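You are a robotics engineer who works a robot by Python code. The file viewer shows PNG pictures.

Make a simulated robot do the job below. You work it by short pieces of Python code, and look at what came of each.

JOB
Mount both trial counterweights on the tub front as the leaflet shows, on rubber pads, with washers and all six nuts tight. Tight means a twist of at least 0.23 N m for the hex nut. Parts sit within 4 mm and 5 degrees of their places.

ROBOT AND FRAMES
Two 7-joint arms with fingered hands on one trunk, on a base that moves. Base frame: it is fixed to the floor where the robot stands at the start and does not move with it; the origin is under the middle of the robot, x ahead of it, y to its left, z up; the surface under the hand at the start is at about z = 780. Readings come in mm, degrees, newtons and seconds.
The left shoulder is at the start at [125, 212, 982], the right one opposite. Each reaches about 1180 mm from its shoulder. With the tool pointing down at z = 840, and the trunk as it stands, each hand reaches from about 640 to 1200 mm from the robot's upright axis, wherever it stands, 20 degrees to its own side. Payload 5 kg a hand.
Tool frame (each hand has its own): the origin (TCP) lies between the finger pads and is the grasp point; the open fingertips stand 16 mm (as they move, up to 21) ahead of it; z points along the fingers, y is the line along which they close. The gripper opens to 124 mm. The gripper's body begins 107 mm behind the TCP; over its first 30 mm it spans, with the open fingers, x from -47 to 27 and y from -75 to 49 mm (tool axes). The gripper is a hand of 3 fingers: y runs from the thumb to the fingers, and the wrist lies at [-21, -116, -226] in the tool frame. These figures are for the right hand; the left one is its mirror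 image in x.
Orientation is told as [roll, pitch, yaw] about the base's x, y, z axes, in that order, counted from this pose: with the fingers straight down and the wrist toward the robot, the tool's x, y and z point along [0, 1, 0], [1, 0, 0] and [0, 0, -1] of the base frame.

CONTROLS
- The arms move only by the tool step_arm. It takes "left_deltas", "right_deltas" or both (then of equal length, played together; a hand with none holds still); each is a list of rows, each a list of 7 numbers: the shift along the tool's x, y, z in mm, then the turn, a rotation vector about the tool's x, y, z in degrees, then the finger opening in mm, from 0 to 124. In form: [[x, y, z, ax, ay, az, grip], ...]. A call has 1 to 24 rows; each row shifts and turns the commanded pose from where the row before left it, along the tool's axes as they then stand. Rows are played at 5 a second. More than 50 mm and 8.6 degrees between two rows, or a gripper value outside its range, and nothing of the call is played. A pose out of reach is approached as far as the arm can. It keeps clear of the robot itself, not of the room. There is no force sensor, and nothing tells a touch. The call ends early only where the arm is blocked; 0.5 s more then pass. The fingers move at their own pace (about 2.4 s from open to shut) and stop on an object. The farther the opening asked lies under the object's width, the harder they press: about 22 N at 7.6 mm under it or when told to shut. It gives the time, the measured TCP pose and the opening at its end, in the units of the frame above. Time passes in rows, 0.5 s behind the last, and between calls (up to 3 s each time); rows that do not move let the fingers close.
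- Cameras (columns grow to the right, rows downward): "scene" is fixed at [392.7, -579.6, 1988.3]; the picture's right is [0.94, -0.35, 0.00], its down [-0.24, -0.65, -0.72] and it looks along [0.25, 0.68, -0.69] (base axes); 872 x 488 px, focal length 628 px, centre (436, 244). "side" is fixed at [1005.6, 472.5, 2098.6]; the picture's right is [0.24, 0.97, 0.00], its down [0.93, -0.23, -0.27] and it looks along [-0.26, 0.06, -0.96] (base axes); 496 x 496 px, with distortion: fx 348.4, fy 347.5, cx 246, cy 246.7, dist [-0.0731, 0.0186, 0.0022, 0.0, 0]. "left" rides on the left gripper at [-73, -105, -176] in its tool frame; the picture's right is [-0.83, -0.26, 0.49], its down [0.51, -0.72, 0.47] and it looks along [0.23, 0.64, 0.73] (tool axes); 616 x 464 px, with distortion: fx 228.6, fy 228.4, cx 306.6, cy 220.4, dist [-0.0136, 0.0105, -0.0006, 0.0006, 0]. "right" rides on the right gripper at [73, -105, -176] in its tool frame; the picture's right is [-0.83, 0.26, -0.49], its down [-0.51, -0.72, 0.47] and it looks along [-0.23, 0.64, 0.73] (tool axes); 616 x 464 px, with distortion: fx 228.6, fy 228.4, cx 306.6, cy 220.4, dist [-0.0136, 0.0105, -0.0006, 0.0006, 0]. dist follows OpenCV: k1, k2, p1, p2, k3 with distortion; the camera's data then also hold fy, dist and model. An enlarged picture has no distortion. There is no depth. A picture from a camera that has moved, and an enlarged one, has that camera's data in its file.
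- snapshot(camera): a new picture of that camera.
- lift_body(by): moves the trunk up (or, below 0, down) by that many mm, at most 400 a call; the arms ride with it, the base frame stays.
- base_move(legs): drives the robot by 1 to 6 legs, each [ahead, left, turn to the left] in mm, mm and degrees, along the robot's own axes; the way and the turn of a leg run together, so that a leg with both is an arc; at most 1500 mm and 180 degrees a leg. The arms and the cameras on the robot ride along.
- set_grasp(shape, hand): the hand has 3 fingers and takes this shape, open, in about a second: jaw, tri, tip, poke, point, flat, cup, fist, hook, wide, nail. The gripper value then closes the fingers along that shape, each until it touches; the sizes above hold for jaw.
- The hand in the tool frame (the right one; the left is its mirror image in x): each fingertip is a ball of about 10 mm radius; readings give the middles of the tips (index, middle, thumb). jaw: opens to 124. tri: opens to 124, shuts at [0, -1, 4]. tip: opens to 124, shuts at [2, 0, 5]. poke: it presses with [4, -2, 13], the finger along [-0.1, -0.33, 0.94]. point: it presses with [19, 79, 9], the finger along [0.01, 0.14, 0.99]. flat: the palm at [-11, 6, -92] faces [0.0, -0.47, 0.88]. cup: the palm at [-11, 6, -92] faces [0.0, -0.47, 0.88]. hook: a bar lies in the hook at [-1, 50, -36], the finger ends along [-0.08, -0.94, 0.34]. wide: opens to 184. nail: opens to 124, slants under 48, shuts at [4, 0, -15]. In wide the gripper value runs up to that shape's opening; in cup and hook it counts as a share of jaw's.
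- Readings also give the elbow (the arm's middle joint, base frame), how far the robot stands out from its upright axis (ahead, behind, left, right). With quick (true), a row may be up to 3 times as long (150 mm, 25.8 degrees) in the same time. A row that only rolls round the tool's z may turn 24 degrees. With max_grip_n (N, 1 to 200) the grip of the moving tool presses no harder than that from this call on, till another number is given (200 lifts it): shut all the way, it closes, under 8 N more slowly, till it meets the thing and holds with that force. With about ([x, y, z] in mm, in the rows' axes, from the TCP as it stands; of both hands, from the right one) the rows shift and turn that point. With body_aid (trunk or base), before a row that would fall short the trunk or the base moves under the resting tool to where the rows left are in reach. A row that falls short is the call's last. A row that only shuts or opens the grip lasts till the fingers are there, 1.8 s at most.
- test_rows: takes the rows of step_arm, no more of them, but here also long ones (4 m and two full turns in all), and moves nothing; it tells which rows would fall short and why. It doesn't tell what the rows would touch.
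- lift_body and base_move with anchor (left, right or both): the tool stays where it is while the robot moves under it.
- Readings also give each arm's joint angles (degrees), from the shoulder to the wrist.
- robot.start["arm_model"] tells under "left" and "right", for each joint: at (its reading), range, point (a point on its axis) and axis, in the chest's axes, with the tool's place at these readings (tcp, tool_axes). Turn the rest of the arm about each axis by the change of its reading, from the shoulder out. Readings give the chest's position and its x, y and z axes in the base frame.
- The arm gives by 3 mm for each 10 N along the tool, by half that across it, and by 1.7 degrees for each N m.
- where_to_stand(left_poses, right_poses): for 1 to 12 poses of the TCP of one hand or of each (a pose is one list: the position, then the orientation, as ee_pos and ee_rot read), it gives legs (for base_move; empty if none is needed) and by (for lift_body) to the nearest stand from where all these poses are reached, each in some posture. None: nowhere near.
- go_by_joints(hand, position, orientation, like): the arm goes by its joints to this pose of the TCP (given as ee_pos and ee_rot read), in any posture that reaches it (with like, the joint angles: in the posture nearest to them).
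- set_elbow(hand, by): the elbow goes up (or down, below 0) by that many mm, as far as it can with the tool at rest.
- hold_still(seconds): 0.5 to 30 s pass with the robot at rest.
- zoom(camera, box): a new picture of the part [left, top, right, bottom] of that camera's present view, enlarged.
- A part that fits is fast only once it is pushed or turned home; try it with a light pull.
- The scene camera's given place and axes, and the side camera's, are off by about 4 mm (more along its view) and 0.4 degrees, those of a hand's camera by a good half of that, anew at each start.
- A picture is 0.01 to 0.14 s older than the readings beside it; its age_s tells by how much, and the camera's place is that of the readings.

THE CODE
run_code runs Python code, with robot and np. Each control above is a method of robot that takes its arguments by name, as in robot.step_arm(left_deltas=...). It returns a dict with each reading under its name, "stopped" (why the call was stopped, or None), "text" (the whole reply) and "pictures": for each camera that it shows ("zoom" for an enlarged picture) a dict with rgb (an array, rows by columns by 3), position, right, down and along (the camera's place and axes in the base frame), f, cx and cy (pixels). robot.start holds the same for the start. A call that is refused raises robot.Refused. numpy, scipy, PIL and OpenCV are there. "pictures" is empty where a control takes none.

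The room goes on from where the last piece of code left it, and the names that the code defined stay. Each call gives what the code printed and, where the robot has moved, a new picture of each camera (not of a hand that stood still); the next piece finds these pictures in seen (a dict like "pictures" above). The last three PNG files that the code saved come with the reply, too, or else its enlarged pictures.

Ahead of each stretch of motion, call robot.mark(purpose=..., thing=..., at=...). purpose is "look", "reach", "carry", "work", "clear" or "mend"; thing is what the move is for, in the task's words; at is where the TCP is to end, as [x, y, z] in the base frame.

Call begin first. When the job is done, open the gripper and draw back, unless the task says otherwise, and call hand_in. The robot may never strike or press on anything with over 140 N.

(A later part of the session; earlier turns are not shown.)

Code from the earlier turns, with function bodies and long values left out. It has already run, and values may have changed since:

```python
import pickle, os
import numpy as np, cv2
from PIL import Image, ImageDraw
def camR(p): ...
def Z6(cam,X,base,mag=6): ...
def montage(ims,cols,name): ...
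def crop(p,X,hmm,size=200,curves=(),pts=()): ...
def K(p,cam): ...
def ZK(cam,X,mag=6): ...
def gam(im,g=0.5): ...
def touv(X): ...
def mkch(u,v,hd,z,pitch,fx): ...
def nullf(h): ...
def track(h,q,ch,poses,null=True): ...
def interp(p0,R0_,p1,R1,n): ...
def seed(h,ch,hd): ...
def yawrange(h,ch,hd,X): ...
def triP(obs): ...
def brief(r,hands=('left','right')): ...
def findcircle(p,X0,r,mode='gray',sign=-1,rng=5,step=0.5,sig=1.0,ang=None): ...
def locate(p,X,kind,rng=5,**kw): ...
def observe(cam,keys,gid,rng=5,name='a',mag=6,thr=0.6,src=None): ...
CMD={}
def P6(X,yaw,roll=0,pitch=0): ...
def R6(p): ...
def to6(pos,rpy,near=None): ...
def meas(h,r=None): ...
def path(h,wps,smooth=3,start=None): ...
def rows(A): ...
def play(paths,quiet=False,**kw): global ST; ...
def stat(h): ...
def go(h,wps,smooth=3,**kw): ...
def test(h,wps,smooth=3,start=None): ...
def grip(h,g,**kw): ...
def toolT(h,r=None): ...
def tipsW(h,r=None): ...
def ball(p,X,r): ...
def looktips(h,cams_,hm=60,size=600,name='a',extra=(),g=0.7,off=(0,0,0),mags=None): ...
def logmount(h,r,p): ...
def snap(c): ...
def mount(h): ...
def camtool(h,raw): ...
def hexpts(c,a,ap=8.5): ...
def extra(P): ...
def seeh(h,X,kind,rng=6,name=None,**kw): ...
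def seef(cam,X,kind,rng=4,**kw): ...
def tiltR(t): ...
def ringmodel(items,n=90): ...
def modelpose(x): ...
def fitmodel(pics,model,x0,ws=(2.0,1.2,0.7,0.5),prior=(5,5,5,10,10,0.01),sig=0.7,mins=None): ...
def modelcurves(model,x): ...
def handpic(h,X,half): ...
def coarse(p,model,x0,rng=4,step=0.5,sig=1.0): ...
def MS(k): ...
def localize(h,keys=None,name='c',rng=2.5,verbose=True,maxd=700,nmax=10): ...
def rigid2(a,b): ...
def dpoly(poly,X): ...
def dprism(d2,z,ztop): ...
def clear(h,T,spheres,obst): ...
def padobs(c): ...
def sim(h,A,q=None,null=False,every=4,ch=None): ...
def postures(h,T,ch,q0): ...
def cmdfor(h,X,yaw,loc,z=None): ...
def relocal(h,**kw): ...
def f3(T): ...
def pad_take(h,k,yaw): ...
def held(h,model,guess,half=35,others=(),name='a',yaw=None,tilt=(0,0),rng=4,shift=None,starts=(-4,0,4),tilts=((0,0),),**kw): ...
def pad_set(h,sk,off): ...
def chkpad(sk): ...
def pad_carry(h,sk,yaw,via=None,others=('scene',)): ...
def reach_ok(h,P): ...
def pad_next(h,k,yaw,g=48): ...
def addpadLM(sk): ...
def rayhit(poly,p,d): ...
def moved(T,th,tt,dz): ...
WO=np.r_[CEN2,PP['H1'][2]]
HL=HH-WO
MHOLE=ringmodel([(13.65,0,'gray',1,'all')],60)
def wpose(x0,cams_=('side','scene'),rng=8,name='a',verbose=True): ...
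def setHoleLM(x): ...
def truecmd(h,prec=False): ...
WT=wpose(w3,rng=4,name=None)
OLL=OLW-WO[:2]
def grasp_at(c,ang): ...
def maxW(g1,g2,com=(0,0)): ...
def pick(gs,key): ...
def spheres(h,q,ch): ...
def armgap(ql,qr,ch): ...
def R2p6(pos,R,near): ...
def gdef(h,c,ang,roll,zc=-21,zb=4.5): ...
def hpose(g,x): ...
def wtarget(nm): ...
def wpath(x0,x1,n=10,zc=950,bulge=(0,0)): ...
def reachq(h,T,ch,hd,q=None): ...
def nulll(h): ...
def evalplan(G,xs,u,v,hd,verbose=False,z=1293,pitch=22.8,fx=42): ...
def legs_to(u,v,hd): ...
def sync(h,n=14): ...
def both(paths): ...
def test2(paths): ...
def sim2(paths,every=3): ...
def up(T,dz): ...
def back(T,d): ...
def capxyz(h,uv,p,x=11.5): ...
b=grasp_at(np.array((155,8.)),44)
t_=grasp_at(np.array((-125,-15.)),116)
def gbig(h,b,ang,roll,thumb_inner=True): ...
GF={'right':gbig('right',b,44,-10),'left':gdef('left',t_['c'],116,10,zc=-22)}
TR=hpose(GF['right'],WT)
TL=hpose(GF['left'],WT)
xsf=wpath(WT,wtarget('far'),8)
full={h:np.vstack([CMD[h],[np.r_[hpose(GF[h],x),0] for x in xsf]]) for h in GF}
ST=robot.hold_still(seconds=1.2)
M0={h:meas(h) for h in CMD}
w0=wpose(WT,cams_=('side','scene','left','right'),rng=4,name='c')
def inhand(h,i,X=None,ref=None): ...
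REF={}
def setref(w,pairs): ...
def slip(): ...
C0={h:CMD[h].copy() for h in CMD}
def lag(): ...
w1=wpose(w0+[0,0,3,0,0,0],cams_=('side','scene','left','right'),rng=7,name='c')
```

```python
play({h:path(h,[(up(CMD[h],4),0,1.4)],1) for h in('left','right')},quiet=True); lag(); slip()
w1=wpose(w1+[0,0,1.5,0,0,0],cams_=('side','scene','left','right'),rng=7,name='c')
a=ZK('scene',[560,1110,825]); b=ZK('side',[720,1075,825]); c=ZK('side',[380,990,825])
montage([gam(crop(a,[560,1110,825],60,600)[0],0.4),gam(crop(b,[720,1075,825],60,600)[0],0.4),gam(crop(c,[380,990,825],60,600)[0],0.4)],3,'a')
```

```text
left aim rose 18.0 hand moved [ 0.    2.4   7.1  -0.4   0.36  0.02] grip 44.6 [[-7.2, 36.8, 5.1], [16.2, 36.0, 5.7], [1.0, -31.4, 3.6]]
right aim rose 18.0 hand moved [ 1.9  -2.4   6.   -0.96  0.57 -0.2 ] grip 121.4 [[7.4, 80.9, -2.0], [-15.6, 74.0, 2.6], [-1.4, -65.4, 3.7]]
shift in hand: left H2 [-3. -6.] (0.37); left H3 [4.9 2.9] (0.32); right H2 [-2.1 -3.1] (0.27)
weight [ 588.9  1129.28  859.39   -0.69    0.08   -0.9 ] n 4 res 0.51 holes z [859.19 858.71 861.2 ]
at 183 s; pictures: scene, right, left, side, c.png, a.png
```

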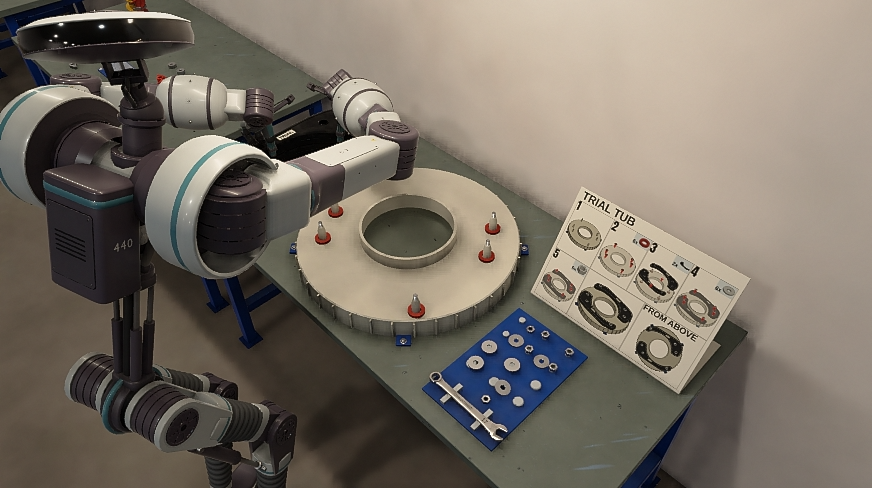

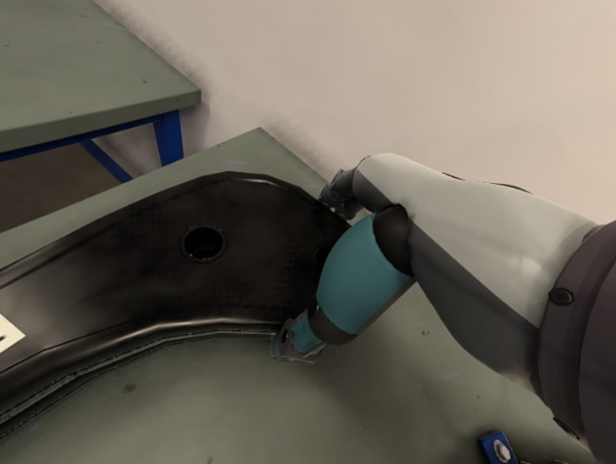

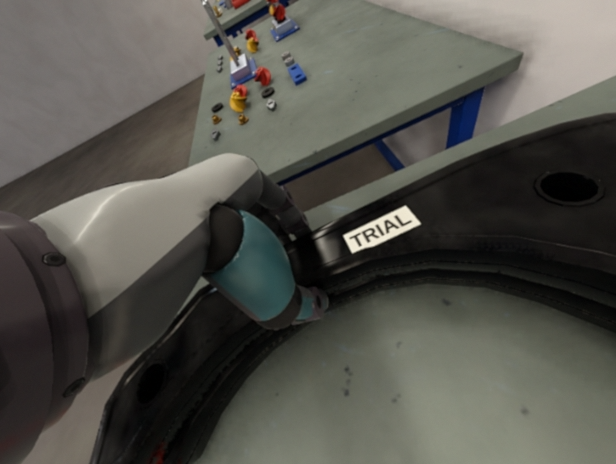

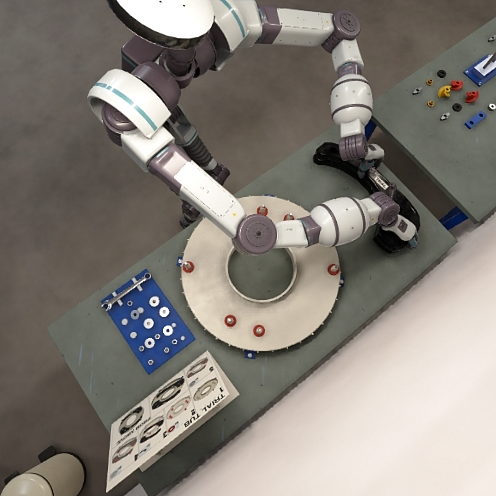

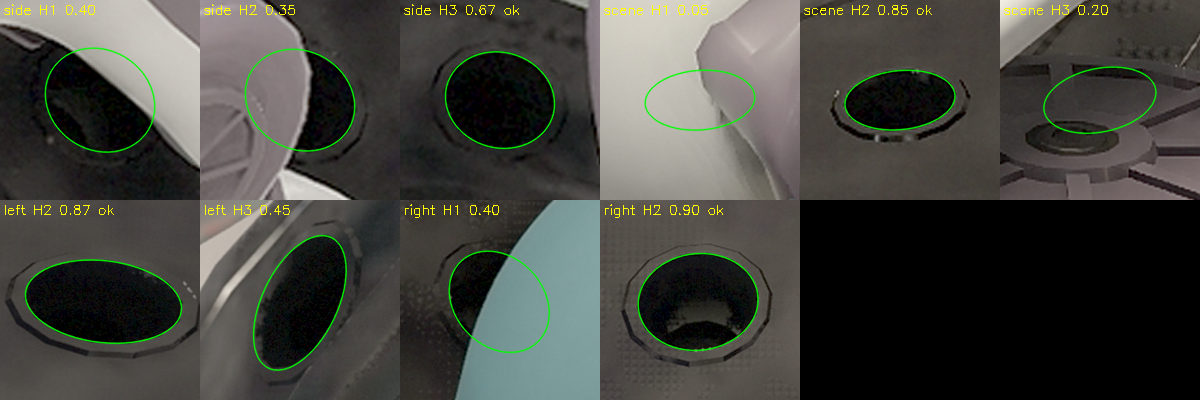

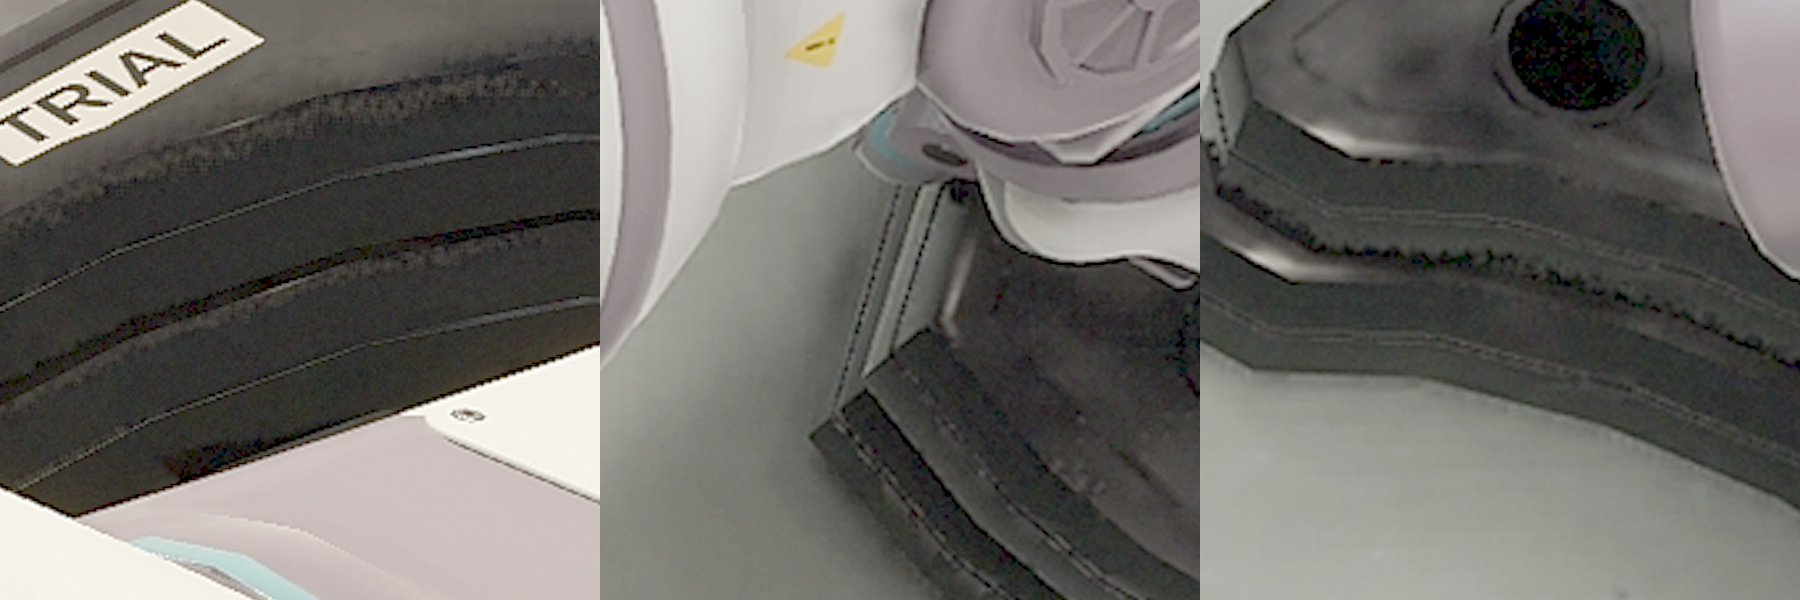

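```python
def holeH2():
    p=ZK('scene',w1[:3]+modelpose(w1)@HL[1]); p=dict(p,rgb=gam(p['rgb'],0.55)); X=WT[:3]+modelpose(WT)@HL[1]
    y0,_=coarse(p,MHOLE,np.r_[X,0,0,0],10,step=0.7); y,fr=fitmodel([p],MHOLE,y0,ws=(1.5,1.0,0.7),prior=(5,5,0.001,0.001,0.001,0.001),sig=1.2)
    return (y[:3]-X).round(2),round(fr,2)
print(holeH2())
for i in range(3):
    play({'right':path('right',[(up(CMD['right'],2.5),0,1.3)],1)},quiet=True); lag(); slip(); print('H2 in scene',holeH2(),ST['chest position'])
    if meas('right')[2]-M0['right'][2]>10.5: break
w1=wpose(w1,cams_=('side','scene','left','right'),rng=7,name='c')
```

```text
(array([-1.02, -2.44, -0.  ]), 0.82)
left aim rose 18.0 hand moved [-0.4   2.6   7.2  -0.38  0.37  0.12] grip 44.6 [[-7.2, 36.8, 5.1], [16.2, 36.0, 5.7], [2.1, -29.8, 2.8]]
right aim rose 20.5 hand moved [ 0.5  -2.2   7.7  -1.08  0.7  -0.31] grip 121.5 [[7.4, 80.9, -2.0], [-15.6, 74.0, 2.6], [-1.4, -65.4, 3.7]]
shift in hand: left H2 [-4.1 -6.3] (0.25); left H3 [6.7 1.9] (0.30); right H2 [-1.8 -3.8] (0.30)
H2 in scene (array([-1.36, -1.64, -0.  ]), 0.93) [191.8, 439.9, 1296.0]
left aim rose 18.0 hand moved [-0.5   2.7   7.4  -0.56  0.28  0.13] grip 44.6 [[-7.2, 36.8, 5.1], [16.2, 36.0, 5.7], [2.1, -29.8, 2.8]]
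right aim rose 23.0 hand moved [ 0.   -1.9   8.2  -1.08  0.56 -0.3 ] grip 121.5 [[7.4, 80.9, -2.0], [-15.6, 74.8, 3.2], [-1.4, -65.4, 3.7]]
shift in hand: left H2 [-3.5 -6.4] (0.37); left H3 [6.5 2.2] (0.28); right H2 [-2.5 -3.3] (0.32)
H2 in scene (array([-1.78, -0.16, -0.  ]), 0.7) [191.7, 440.0, 1296.0]
left aim rose 18.0 hand moved [ 0.9   2.3   7.7  -0.56  0.28  0.13] grip 44.6 [[-7.2, 36.8, 5.1], [16.2, 36.0, 5.7], [1.2, -30.9, 2.7]]
right aim rose 25.5 hand moved [-1.8  -0.9  10.5  -1.22  0.7  -0.32] grip 121.5 [[7.6, 81.4, -3.1], [-15.6, 74.8, 3.2], [-1.0, -63.6, 2.8]]
shift in hand: left H2 [-3.5 -4.9] (0.47); left H3 [4.9 3.4] (0.28); right H2 [-2.5 -5.5] (0.35)
H2 in scene (array([-1.78,  1.4 , -0.  ]), 0.58) [191.7, 439.9, 1296.0]
weight [ 587.62 1129.77  860.91   -0.32   -0.21   -1.11] n 3 res 0.65 holes z [861.55 860.91 860.68]
at 185 s; pictures: scene, right, side, c.png
```

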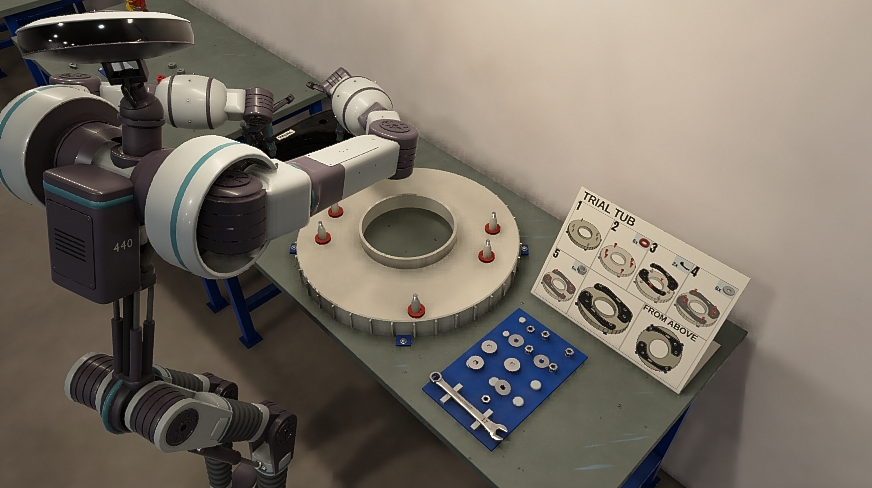

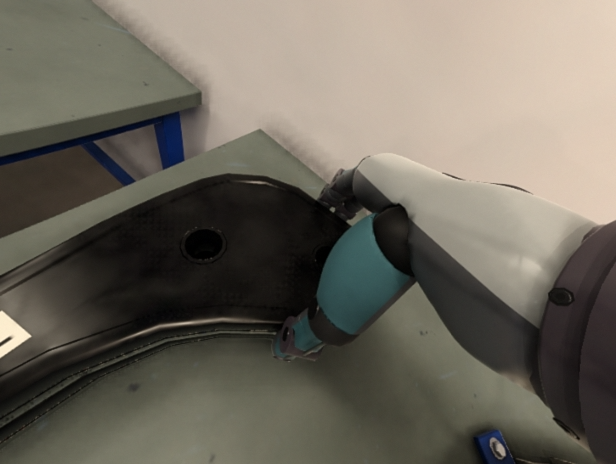

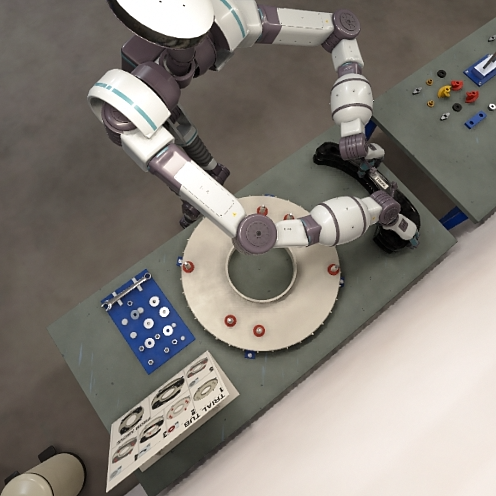

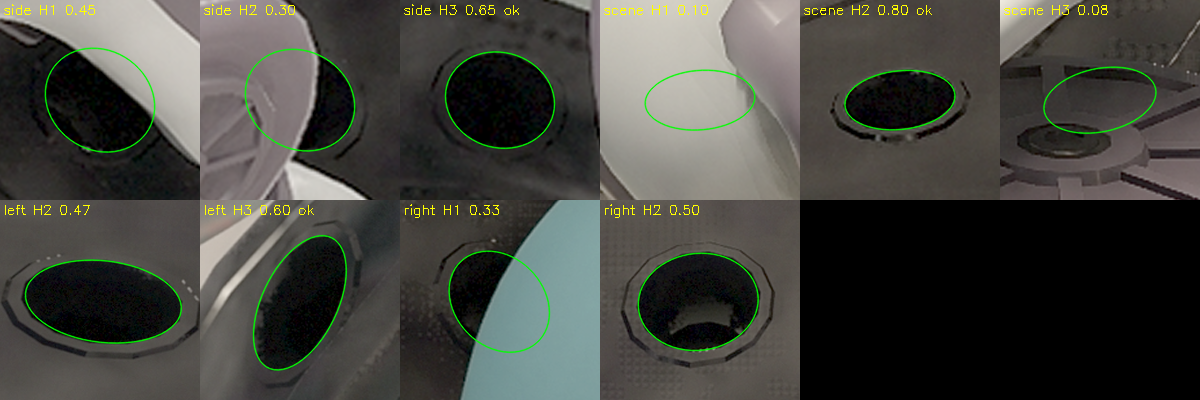

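```python
for i in range(3):
    play({'right':path('right',[(up(CMD['right'],1.2),0,1.3,8,2)],1),'left':path('left',[(up(CMD['left'],-3.5),0,1.8)],1)},quiet=True); lag(); slip(); print('H2 in scene',holeH2())
    if meas('right')[2]-M0['right'][2]>14.5: break
```

```text
left aim rose 14.5 hand moved [ 0.    2.    7.3  -0.15  0.37  0.2 ] grip 44.6 [[-7.2, 36.8, 5.1], [16.2, 36.0, 5.7], [1.2, -30.9, 2.7]]
right aim rose 26.7 hand moved [-1.8  -2.2  25.6  -0.47  0.21 -0.14] grip 119.8 [[8.4, 72.3, -0.1], [-17.2, 76.2, 2.8], [-2.1, -61.4, 3.6]]
shift in hand: left H2 [-4.9 -6.3] (0.25); left H3 [6.6 1.8] (0.33); right H2 [-5.4 -7.2] (0.15)
H2 in scene (array([-1.46, -0.74, -0.  ]), 0.87)
at 186 s; pictures: scene, right, side, 922_zoom.png, 924_zoom.png, 926_zoom.png
```

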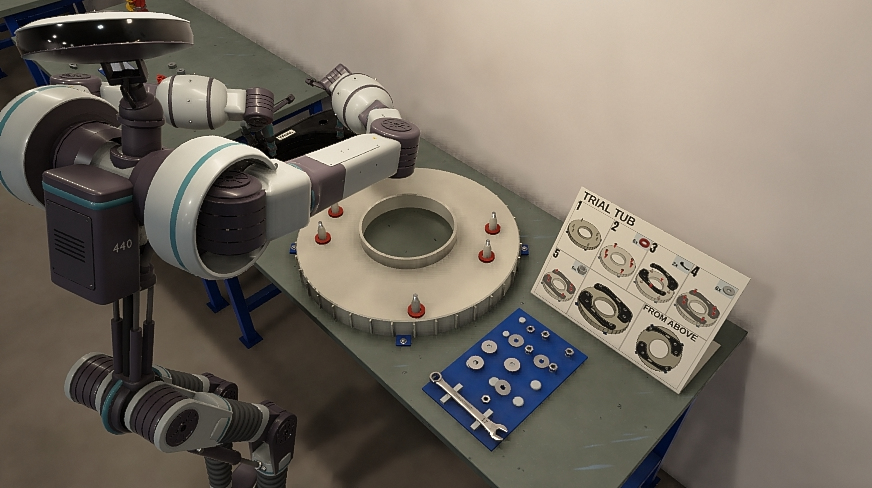

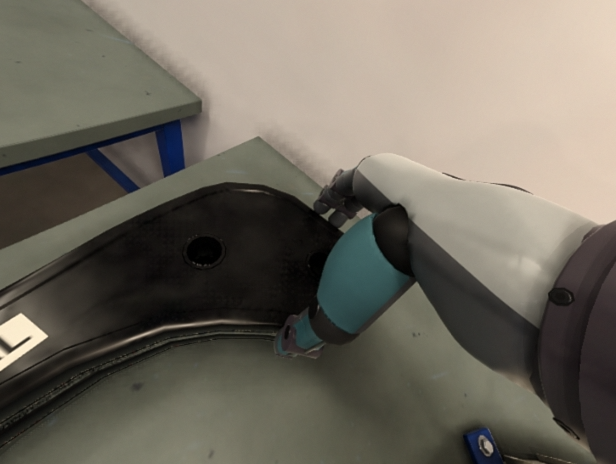

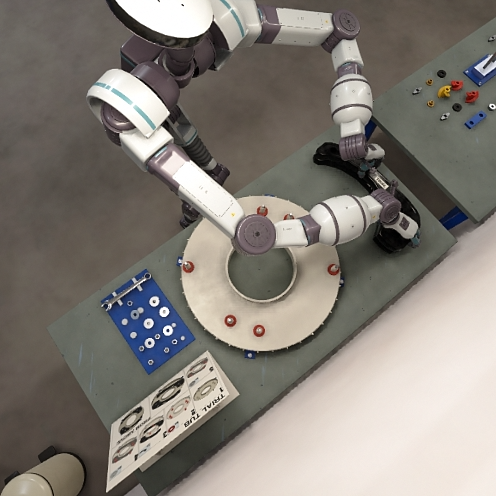

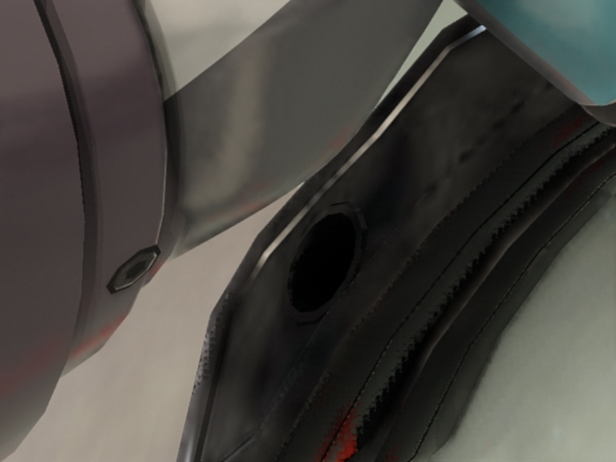

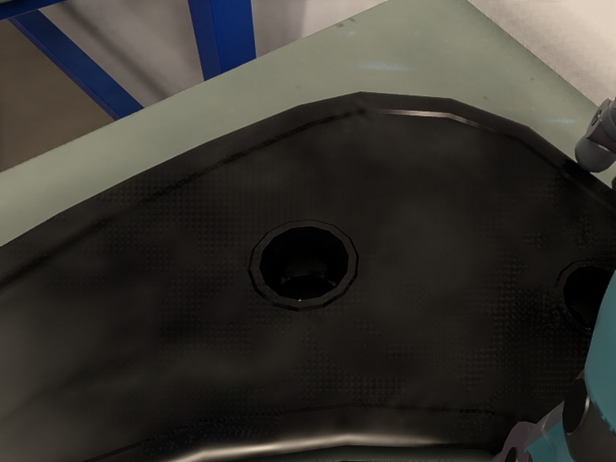

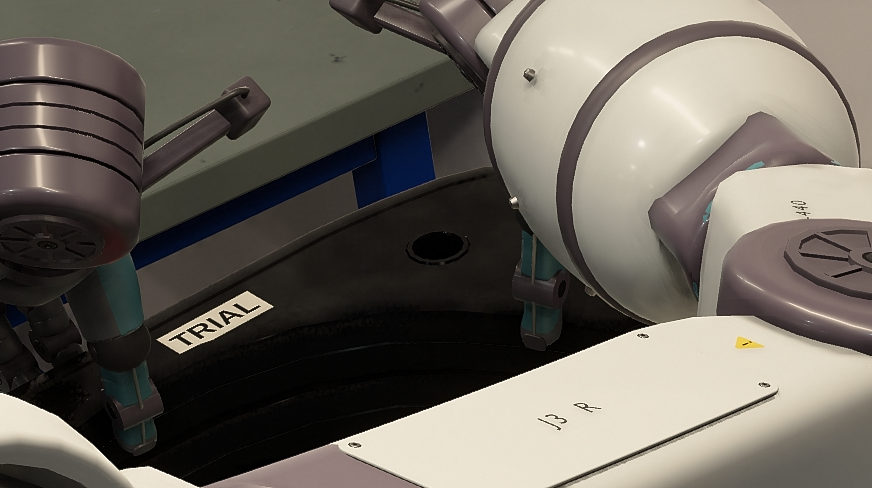

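```python
import time
import inspect
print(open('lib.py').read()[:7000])
print(os.listdir('.'))
for c in ['scene','side','left','right']:
    p=snap(c); Image.fromarray(p['rgb']).save('cur_%s.png'%c)
print(OLL.round(1).tolist()); print(HL,WO)
```

```text
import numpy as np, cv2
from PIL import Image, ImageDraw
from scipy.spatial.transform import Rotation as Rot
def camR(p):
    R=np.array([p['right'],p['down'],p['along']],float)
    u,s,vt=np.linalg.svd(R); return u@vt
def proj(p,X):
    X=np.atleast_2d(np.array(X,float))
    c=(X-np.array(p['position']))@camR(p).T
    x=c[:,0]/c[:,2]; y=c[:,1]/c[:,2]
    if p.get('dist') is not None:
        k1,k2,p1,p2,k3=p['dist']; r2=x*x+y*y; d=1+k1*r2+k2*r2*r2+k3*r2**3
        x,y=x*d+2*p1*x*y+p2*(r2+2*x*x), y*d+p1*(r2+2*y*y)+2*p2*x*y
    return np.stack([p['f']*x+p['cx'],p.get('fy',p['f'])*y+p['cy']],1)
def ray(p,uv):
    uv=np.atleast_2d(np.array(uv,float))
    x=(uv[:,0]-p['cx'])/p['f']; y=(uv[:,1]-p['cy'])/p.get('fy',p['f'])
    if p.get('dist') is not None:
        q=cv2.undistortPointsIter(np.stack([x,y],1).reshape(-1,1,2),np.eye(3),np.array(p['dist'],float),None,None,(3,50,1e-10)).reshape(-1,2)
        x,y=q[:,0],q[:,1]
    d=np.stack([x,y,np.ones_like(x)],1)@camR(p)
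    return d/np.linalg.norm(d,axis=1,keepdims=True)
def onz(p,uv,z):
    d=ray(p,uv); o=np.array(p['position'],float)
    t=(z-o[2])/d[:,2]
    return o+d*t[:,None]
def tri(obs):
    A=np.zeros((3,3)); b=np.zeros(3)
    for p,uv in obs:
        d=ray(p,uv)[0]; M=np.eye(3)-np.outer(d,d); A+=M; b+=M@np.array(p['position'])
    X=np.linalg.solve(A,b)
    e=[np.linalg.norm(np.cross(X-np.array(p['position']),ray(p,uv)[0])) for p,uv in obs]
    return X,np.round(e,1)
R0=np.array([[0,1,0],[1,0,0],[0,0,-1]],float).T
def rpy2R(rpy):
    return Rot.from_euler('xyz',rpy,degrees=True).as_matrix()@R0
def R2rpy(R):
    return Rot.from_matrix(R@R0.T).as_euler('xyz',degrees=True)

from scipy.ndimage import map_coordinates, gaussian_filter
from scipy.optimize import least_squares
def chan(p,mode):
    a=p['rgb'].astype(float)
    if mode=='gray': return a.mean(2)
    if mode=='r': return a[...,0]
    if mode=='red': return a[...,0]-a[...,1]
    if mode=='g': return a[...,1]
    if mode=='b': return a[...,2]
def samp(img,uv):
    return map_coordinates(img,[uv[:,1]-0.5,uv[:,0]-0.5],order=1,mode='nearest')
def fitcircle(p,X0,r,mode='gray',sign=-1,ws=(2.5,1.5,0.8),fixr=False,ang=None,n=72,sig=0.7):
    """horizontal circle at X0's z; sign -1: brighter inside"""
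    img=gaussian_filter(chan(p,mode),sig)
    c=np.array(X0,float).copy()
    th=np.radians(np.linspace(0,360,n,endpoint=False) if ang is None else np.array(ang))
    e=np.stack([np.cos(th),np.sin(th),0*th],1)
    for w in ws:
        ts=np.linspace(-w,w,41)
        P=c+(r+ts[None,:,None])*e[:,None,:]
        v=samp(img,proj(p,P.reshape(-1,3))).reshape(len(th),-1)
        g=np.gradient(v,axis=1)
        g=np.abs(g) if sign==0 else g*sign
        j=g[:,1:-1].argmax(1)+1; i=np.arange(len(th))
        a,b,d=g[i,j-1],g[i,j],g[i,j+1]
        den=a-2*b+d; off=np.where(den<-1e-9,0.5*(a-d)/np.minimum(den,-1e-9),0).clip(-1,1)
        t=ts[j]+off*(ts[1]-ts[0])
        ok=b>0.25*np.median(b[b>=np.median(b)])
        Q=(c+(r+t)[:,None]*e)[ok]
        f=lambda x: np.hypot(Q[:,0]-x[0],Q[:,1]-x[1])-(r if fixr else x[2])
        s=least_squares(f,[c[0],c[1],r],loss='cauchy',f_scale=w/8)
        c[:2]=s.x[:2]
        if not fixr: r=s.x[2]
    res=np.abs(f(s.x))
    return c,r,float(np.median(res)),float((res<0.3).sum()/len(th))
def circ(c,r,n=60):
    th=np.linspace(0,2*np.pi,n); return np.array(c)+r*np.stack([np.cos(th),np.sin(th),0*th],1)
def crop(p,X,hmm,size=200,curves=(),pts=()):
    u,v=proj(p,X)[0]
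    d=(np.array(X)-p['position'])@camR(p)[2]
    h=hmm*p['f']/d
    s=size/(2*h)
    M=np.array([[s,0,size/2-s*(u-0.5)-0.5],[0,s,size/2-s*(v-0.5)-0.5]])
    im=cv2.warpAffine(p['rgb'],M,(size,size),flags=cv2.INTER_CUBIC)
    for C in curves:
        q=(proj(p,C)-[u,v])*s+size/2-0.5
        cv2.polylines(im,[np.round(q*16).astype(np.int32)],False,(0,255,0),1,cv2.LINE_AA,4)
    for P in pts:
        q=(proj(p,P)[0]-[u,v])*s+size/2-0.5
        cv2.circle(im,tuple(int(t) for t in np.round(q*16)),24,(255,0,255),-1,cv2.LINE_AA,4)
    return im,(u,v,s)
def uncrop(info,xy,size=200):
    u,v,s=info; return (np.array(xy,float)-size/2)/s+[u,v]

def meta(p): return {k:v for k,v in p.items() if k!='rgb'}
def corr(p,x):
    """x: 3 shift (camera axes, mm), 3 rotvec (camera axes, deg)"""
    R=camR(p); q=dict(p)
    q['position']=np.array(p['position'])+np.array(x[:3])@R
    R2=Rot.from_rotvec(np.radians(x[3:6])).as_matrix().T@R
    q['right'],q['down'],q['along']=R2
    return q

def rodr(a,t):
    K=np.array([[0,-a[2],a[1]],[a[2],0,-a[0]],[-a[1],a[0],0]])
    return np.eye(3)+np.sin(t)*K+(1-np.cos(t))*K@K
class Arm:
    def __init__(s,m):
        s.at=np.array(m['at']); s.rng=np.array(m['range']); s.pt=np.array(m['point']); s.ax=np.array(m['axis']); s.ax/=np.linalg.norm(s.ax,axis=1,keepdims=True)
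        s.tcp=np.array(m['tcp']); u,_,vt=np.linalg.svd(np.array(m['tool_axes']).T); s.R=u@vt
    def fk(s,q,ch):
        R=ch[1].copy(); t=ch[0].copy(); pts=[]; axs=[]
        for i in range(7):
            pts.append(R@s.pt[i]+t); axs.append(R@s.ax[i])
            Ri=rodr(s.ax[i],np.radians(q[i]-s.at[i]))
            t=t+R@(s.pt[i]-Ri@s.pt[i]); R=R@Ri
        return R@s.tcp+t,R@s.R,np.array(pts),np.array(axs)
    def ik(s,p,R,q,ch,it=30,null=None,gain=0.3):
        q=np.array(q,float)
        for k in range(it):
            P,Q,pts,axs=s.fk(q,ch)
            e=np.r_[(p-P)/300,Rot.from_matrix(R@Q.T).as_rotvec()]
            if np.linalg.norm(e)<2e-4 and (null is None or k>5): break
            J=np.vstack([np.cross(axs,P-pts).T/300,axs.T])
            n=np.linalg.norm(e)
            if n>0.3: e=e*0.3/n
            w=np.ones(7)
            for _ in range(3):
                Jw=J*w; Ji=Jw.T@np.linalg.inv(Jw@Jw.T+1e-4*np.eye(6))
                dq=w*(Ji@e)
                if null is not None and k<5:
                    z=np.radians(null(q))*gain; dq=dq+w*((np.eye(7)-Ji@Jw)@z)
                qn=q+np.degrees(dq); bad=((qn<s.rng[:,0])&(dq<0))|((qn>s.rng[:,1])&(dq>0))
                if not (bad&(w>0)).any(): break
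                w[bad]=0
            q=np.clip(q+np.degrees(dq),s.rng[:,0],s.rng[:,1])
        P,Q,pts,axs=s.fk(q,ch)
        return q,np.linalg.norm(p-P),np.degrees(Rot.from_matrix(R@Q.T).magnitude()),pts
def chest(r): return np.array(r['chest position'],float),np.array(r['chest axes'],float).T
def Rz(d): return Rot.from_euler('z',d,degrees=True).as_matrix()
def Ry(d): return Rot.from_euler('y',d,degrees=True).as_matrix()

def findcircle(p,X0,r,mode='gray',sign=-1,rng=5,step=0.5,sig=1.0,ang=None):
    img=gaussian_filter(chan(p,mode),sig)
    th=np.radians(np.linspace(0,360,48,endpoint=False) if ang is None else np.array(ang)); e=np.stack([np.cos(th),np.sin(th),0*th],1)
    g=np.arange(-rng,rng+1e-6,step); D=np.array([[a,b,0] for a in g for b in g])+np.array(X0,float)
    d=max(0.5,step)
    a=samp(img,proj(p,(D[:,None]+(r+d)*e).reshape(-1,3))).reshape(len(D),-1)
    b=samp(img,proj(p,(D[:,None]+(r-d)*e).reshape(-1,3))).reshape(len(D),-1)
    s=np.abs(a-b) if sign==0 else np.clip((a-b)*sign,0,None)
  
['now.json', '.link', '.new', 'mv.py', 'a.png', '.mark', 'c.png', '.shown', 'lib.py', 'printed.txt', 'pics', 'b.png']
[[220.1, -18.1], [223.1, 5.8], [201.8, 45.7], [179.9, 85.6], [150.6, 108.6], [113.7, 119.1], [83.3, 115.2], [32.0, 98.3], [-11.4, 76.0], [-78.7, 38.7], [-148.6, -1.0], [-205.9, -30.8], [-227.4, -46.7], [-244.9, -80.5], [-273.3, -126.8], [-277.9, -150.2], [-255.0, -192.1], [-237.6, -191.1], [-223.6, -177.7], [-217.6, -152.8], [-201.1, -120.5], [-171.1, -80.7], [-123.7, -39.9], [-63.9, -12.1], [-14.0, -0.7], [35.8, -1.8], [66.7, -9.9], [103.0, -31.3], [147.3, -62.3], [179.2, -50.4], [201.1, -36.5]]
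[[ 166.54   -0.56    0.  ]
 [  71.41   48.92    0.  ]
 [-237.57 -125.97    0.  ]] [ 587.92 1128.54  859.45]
at 186 s; pictures: cur_side.png, cur_left.png, cur_right.png
```

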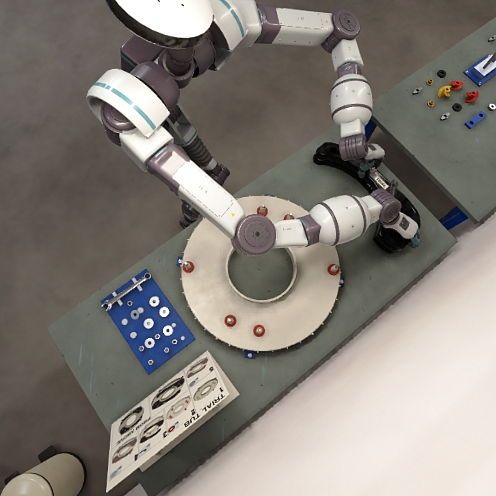

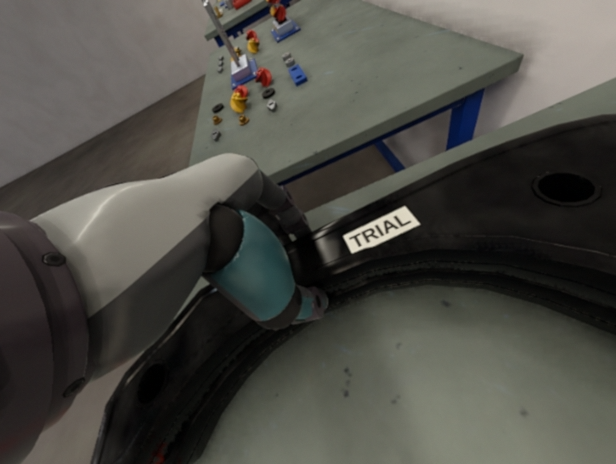

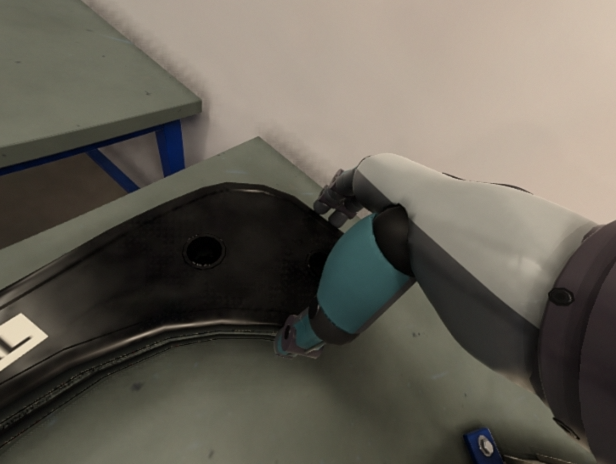

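```python
p=snap('scene'); Image.fromarray(p['rgb']).resize((1744,976),Image.LANCZOS).save('a.png')
r=robot.zoom(camera='side',box=[95,335,255,495]); im=r['pictures']['zoom']['rgb']; print(im.shape)
Image.fromarray(im).rotate(150,resample=Image.BICUBIC).resize((1000,1000),Image.LANCZOS).save('b.png')
print(os.listdir('pics')[:20],len(os.listdir('pics')))
```

```text
(496, 496, 3)
['213_right.png', '011_zoom.png', '424_side.png', '222_right.json', '321_left.json', '106_zoom.png', '459_right.png', '001_scene.png', '408_zoom.png', '122_zoom.png', '643_side.png', '366_zoom.png', '624_zoom.json', '458_zoom.json', '272_zoom.png', '681_zoom.json', '298_zoom.json', '404_zoom.png', '482_zoom.json', '693_zoom.png'] 1894
at 186 s; pictures: a.png, b.png
```

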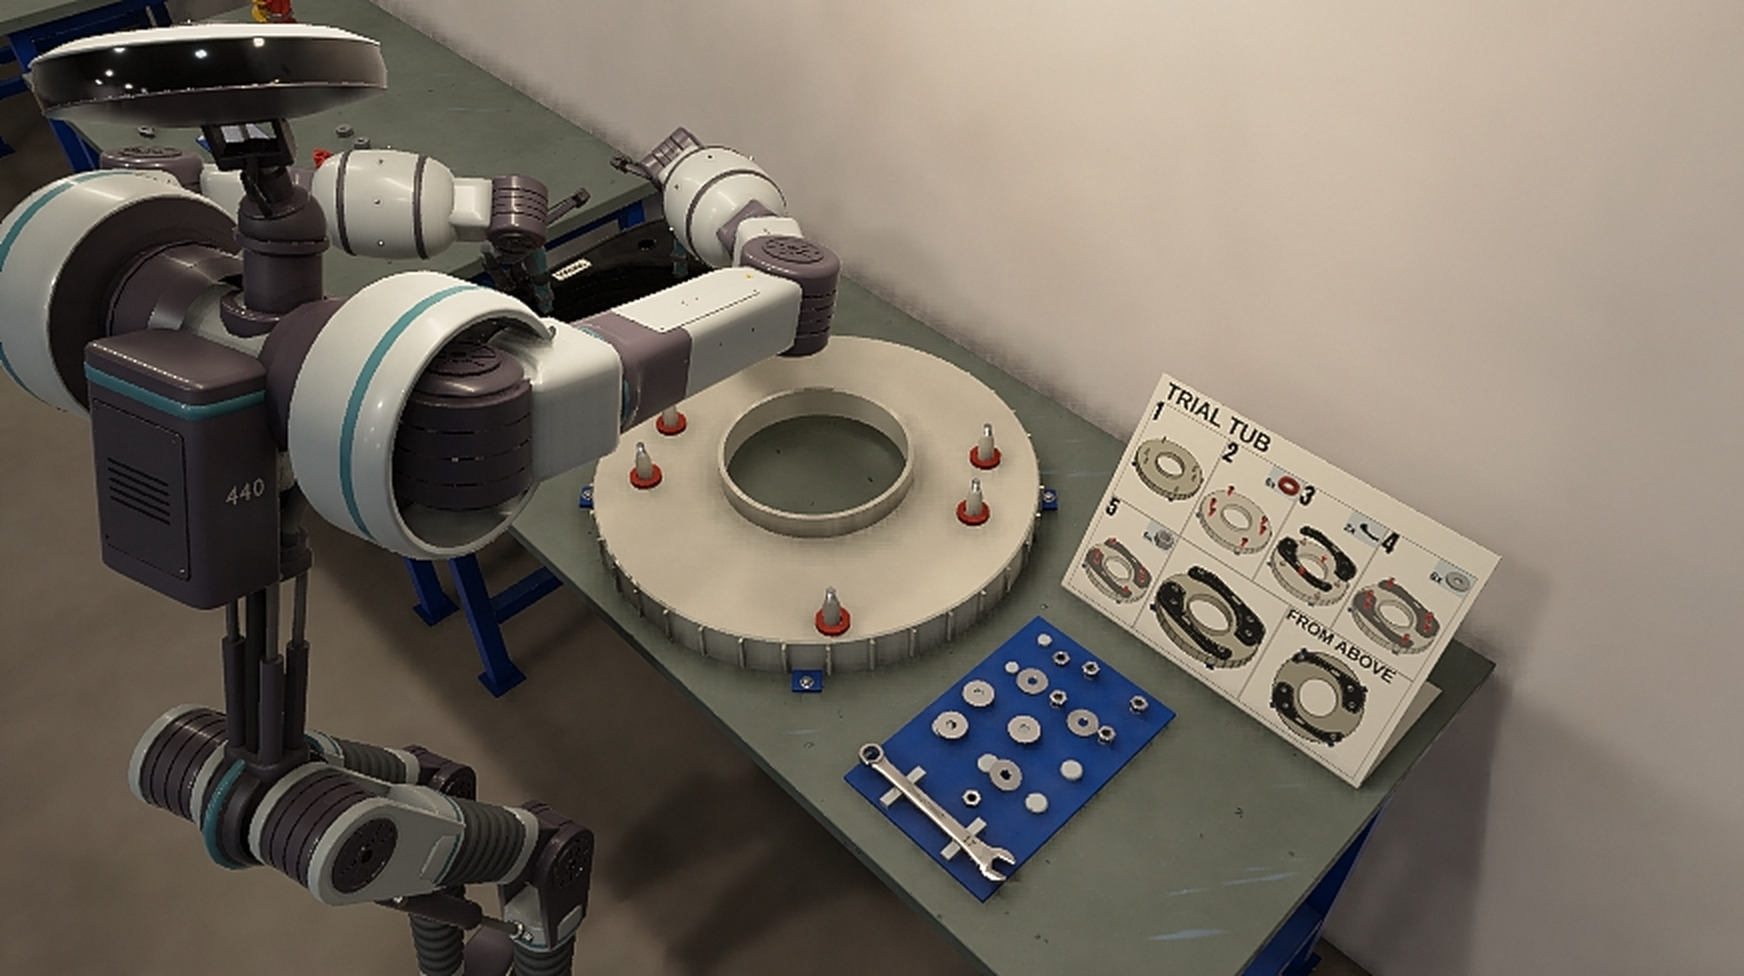

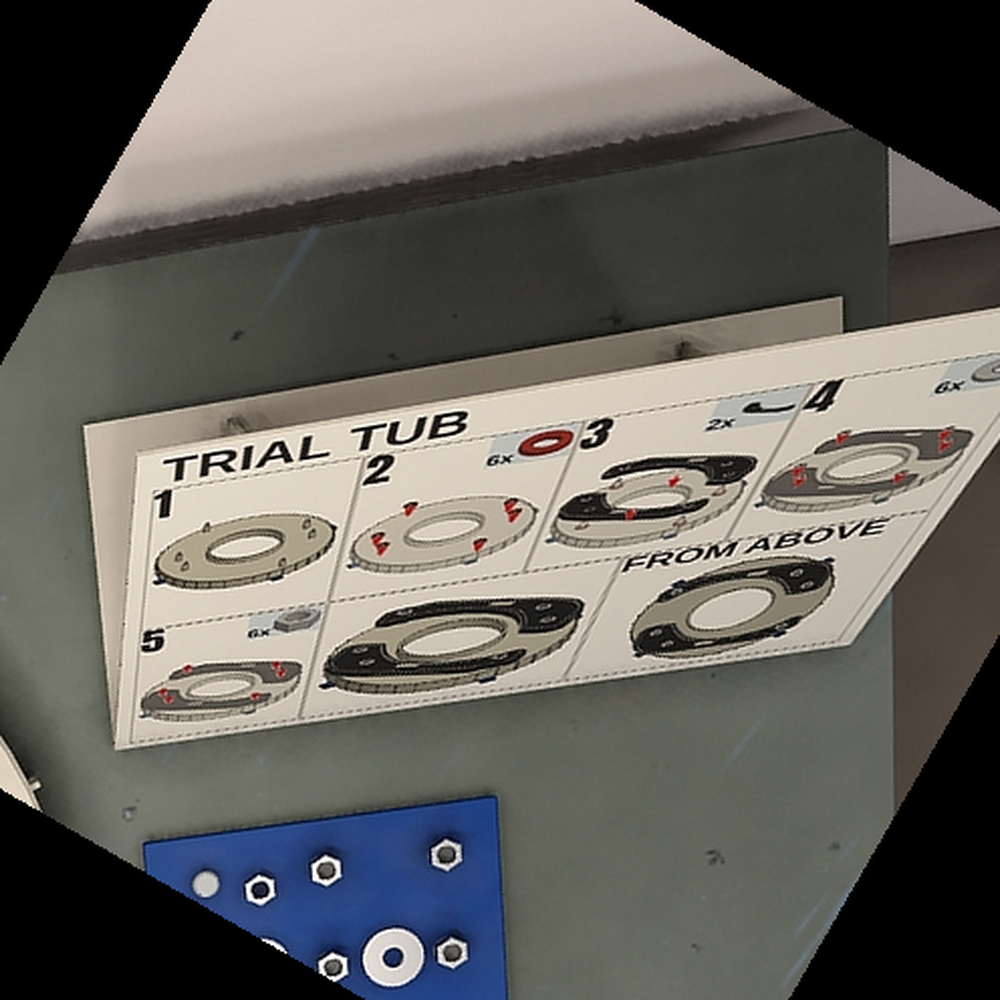

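```python
robot.mark(purpose='mend',thing='top counterweight',at=[float(v) for v in CMD['left'][:3]])
print(ST['left_grip_width'],ST['left_fingertips'],meas('left'))
A=np.array([CMD['left']]*8)
play({'left':A},max_grip_n=80)
print(ST['text'][:300])
```

```text
44.6 [[-7.2, 36.8, 5.1], [16.2, 36.0, 5.7], [1.2, -30.9, 2.7]] [ 465.1  1116.8   848.6     3.91   -8.44  116.12]
t 187.4 left at [ 464.7  1117.5   848.      3.94   -8.54  116.02] err [-1.61  1.33 -8.94 -0.4   0.41  0.26] grip 44.7 tips [[-7.2, 36.8, 5.1], [16.2, 36.0, 5.7], [1.2, -30.9, 2.7]] q [85.5, 52.0, -83.1, 108.2, 36.3, -99.6, 133.1] elbow [33.7, 1062.2, 1146.8]
t: 187.4
left_ee_pos: [464.7, 1117.5, 848.0]
left_ee_rot: [-9.4, 0.2, 116.0]
left_grip_width: 44.7
left_shape: jaw
left_fingertips: [[-7.2, 36.8, 5.1], [16.2, 36.0, 5.7], [1.2, -30.9, 2.7]]
left_joint angles: [85.5, 52.0, -83.1, 108.2, 36.3, -99.6, 133.1]
left_elbow: [33.7, 1062.2, 1146.8]
right_ee_
at 187 s; pictures: scene, right, side
```

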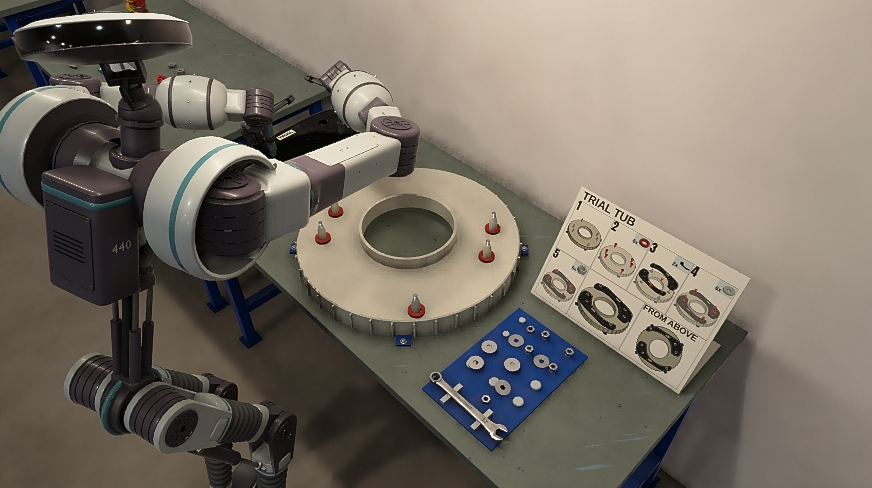

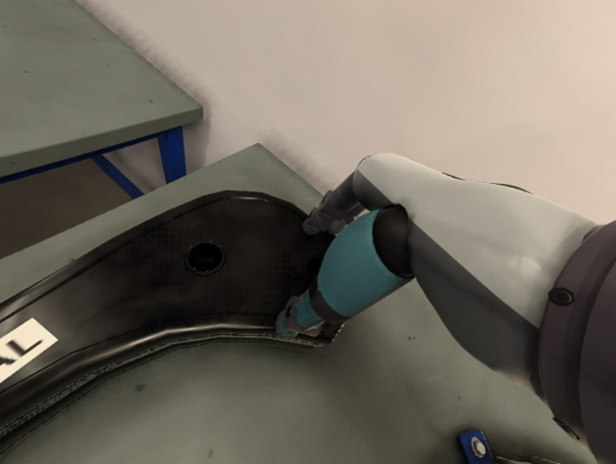

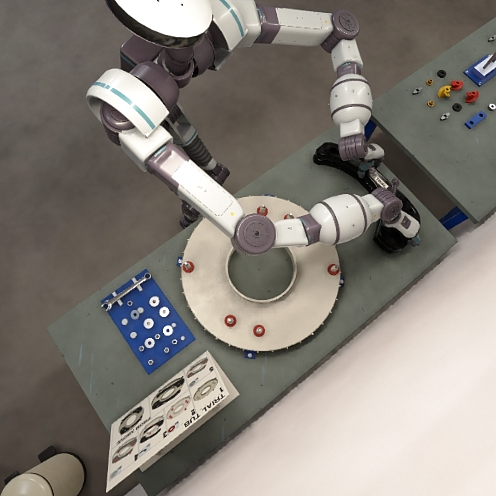

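```python
print(ST['right_grip_width'],ST['right_fingertips'],meas('right'))
import matplotlib
def near_poly(poly,p):
    a=poly; b=np.roll(poly,-1,0); ab=b-a; t=np.clip(((p-a)*ab).sum(1)/(ab*ab).sum(1),0,1); q=a+ab*t[:,None]; d=np.linalg.norm(p-q,axis=1); i=d.argmin(); return d[i],q[i]
def contacts(h,c,ang,half=72,rb=9.0,poly=None):
    poly=OLL if poly is None else poly
    y=np.array([np.cos(np.radians(ang)),np.sin(np.radians(ang))]); x=np.array([-y[1],y[0]]); s=1 if h=='right' else -1
    out=[]
    for xo,sg in((9*s,1),(-16*s,1),(0,-1)):
        for t in np.arange(half+25,-30,-0.25):
            p=c+x*xo+y*t*sg; d,q=near_poly(poly,p)
            if d<=rb: break
        n=(p-q)/d; out.append(dict(t=t*sg,p=q,n=n,th=np.degrees(np.arctan2(n@x*sg,n@y*sg))))
    return out
for c in [(-140,-23),(-120,-12),(-100,-1)]:
    for ang in (116,90,80,75,70,65):
        o=contacts('left',np.array(c,float),ang); print(c,ang,[(round(k['t']),round(k['th']),k['p'].round(0).tolist()) for k in o])
```

```text
115.2 [[7.6, 52.8, 8.4], [-17.4, 67.0, 3.5], [0.7, -47.8, 6.5]] [ 735.1  1128.7   875.2     7.16    6.98   43.69]
Traceback (most recent call last):
  File "code94", line 2, in <module>
    import matplotlib
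ModuleNotFoundError: No module named 'matplotlib'
at 187 s; pictures: none, as the robot has not moved
```

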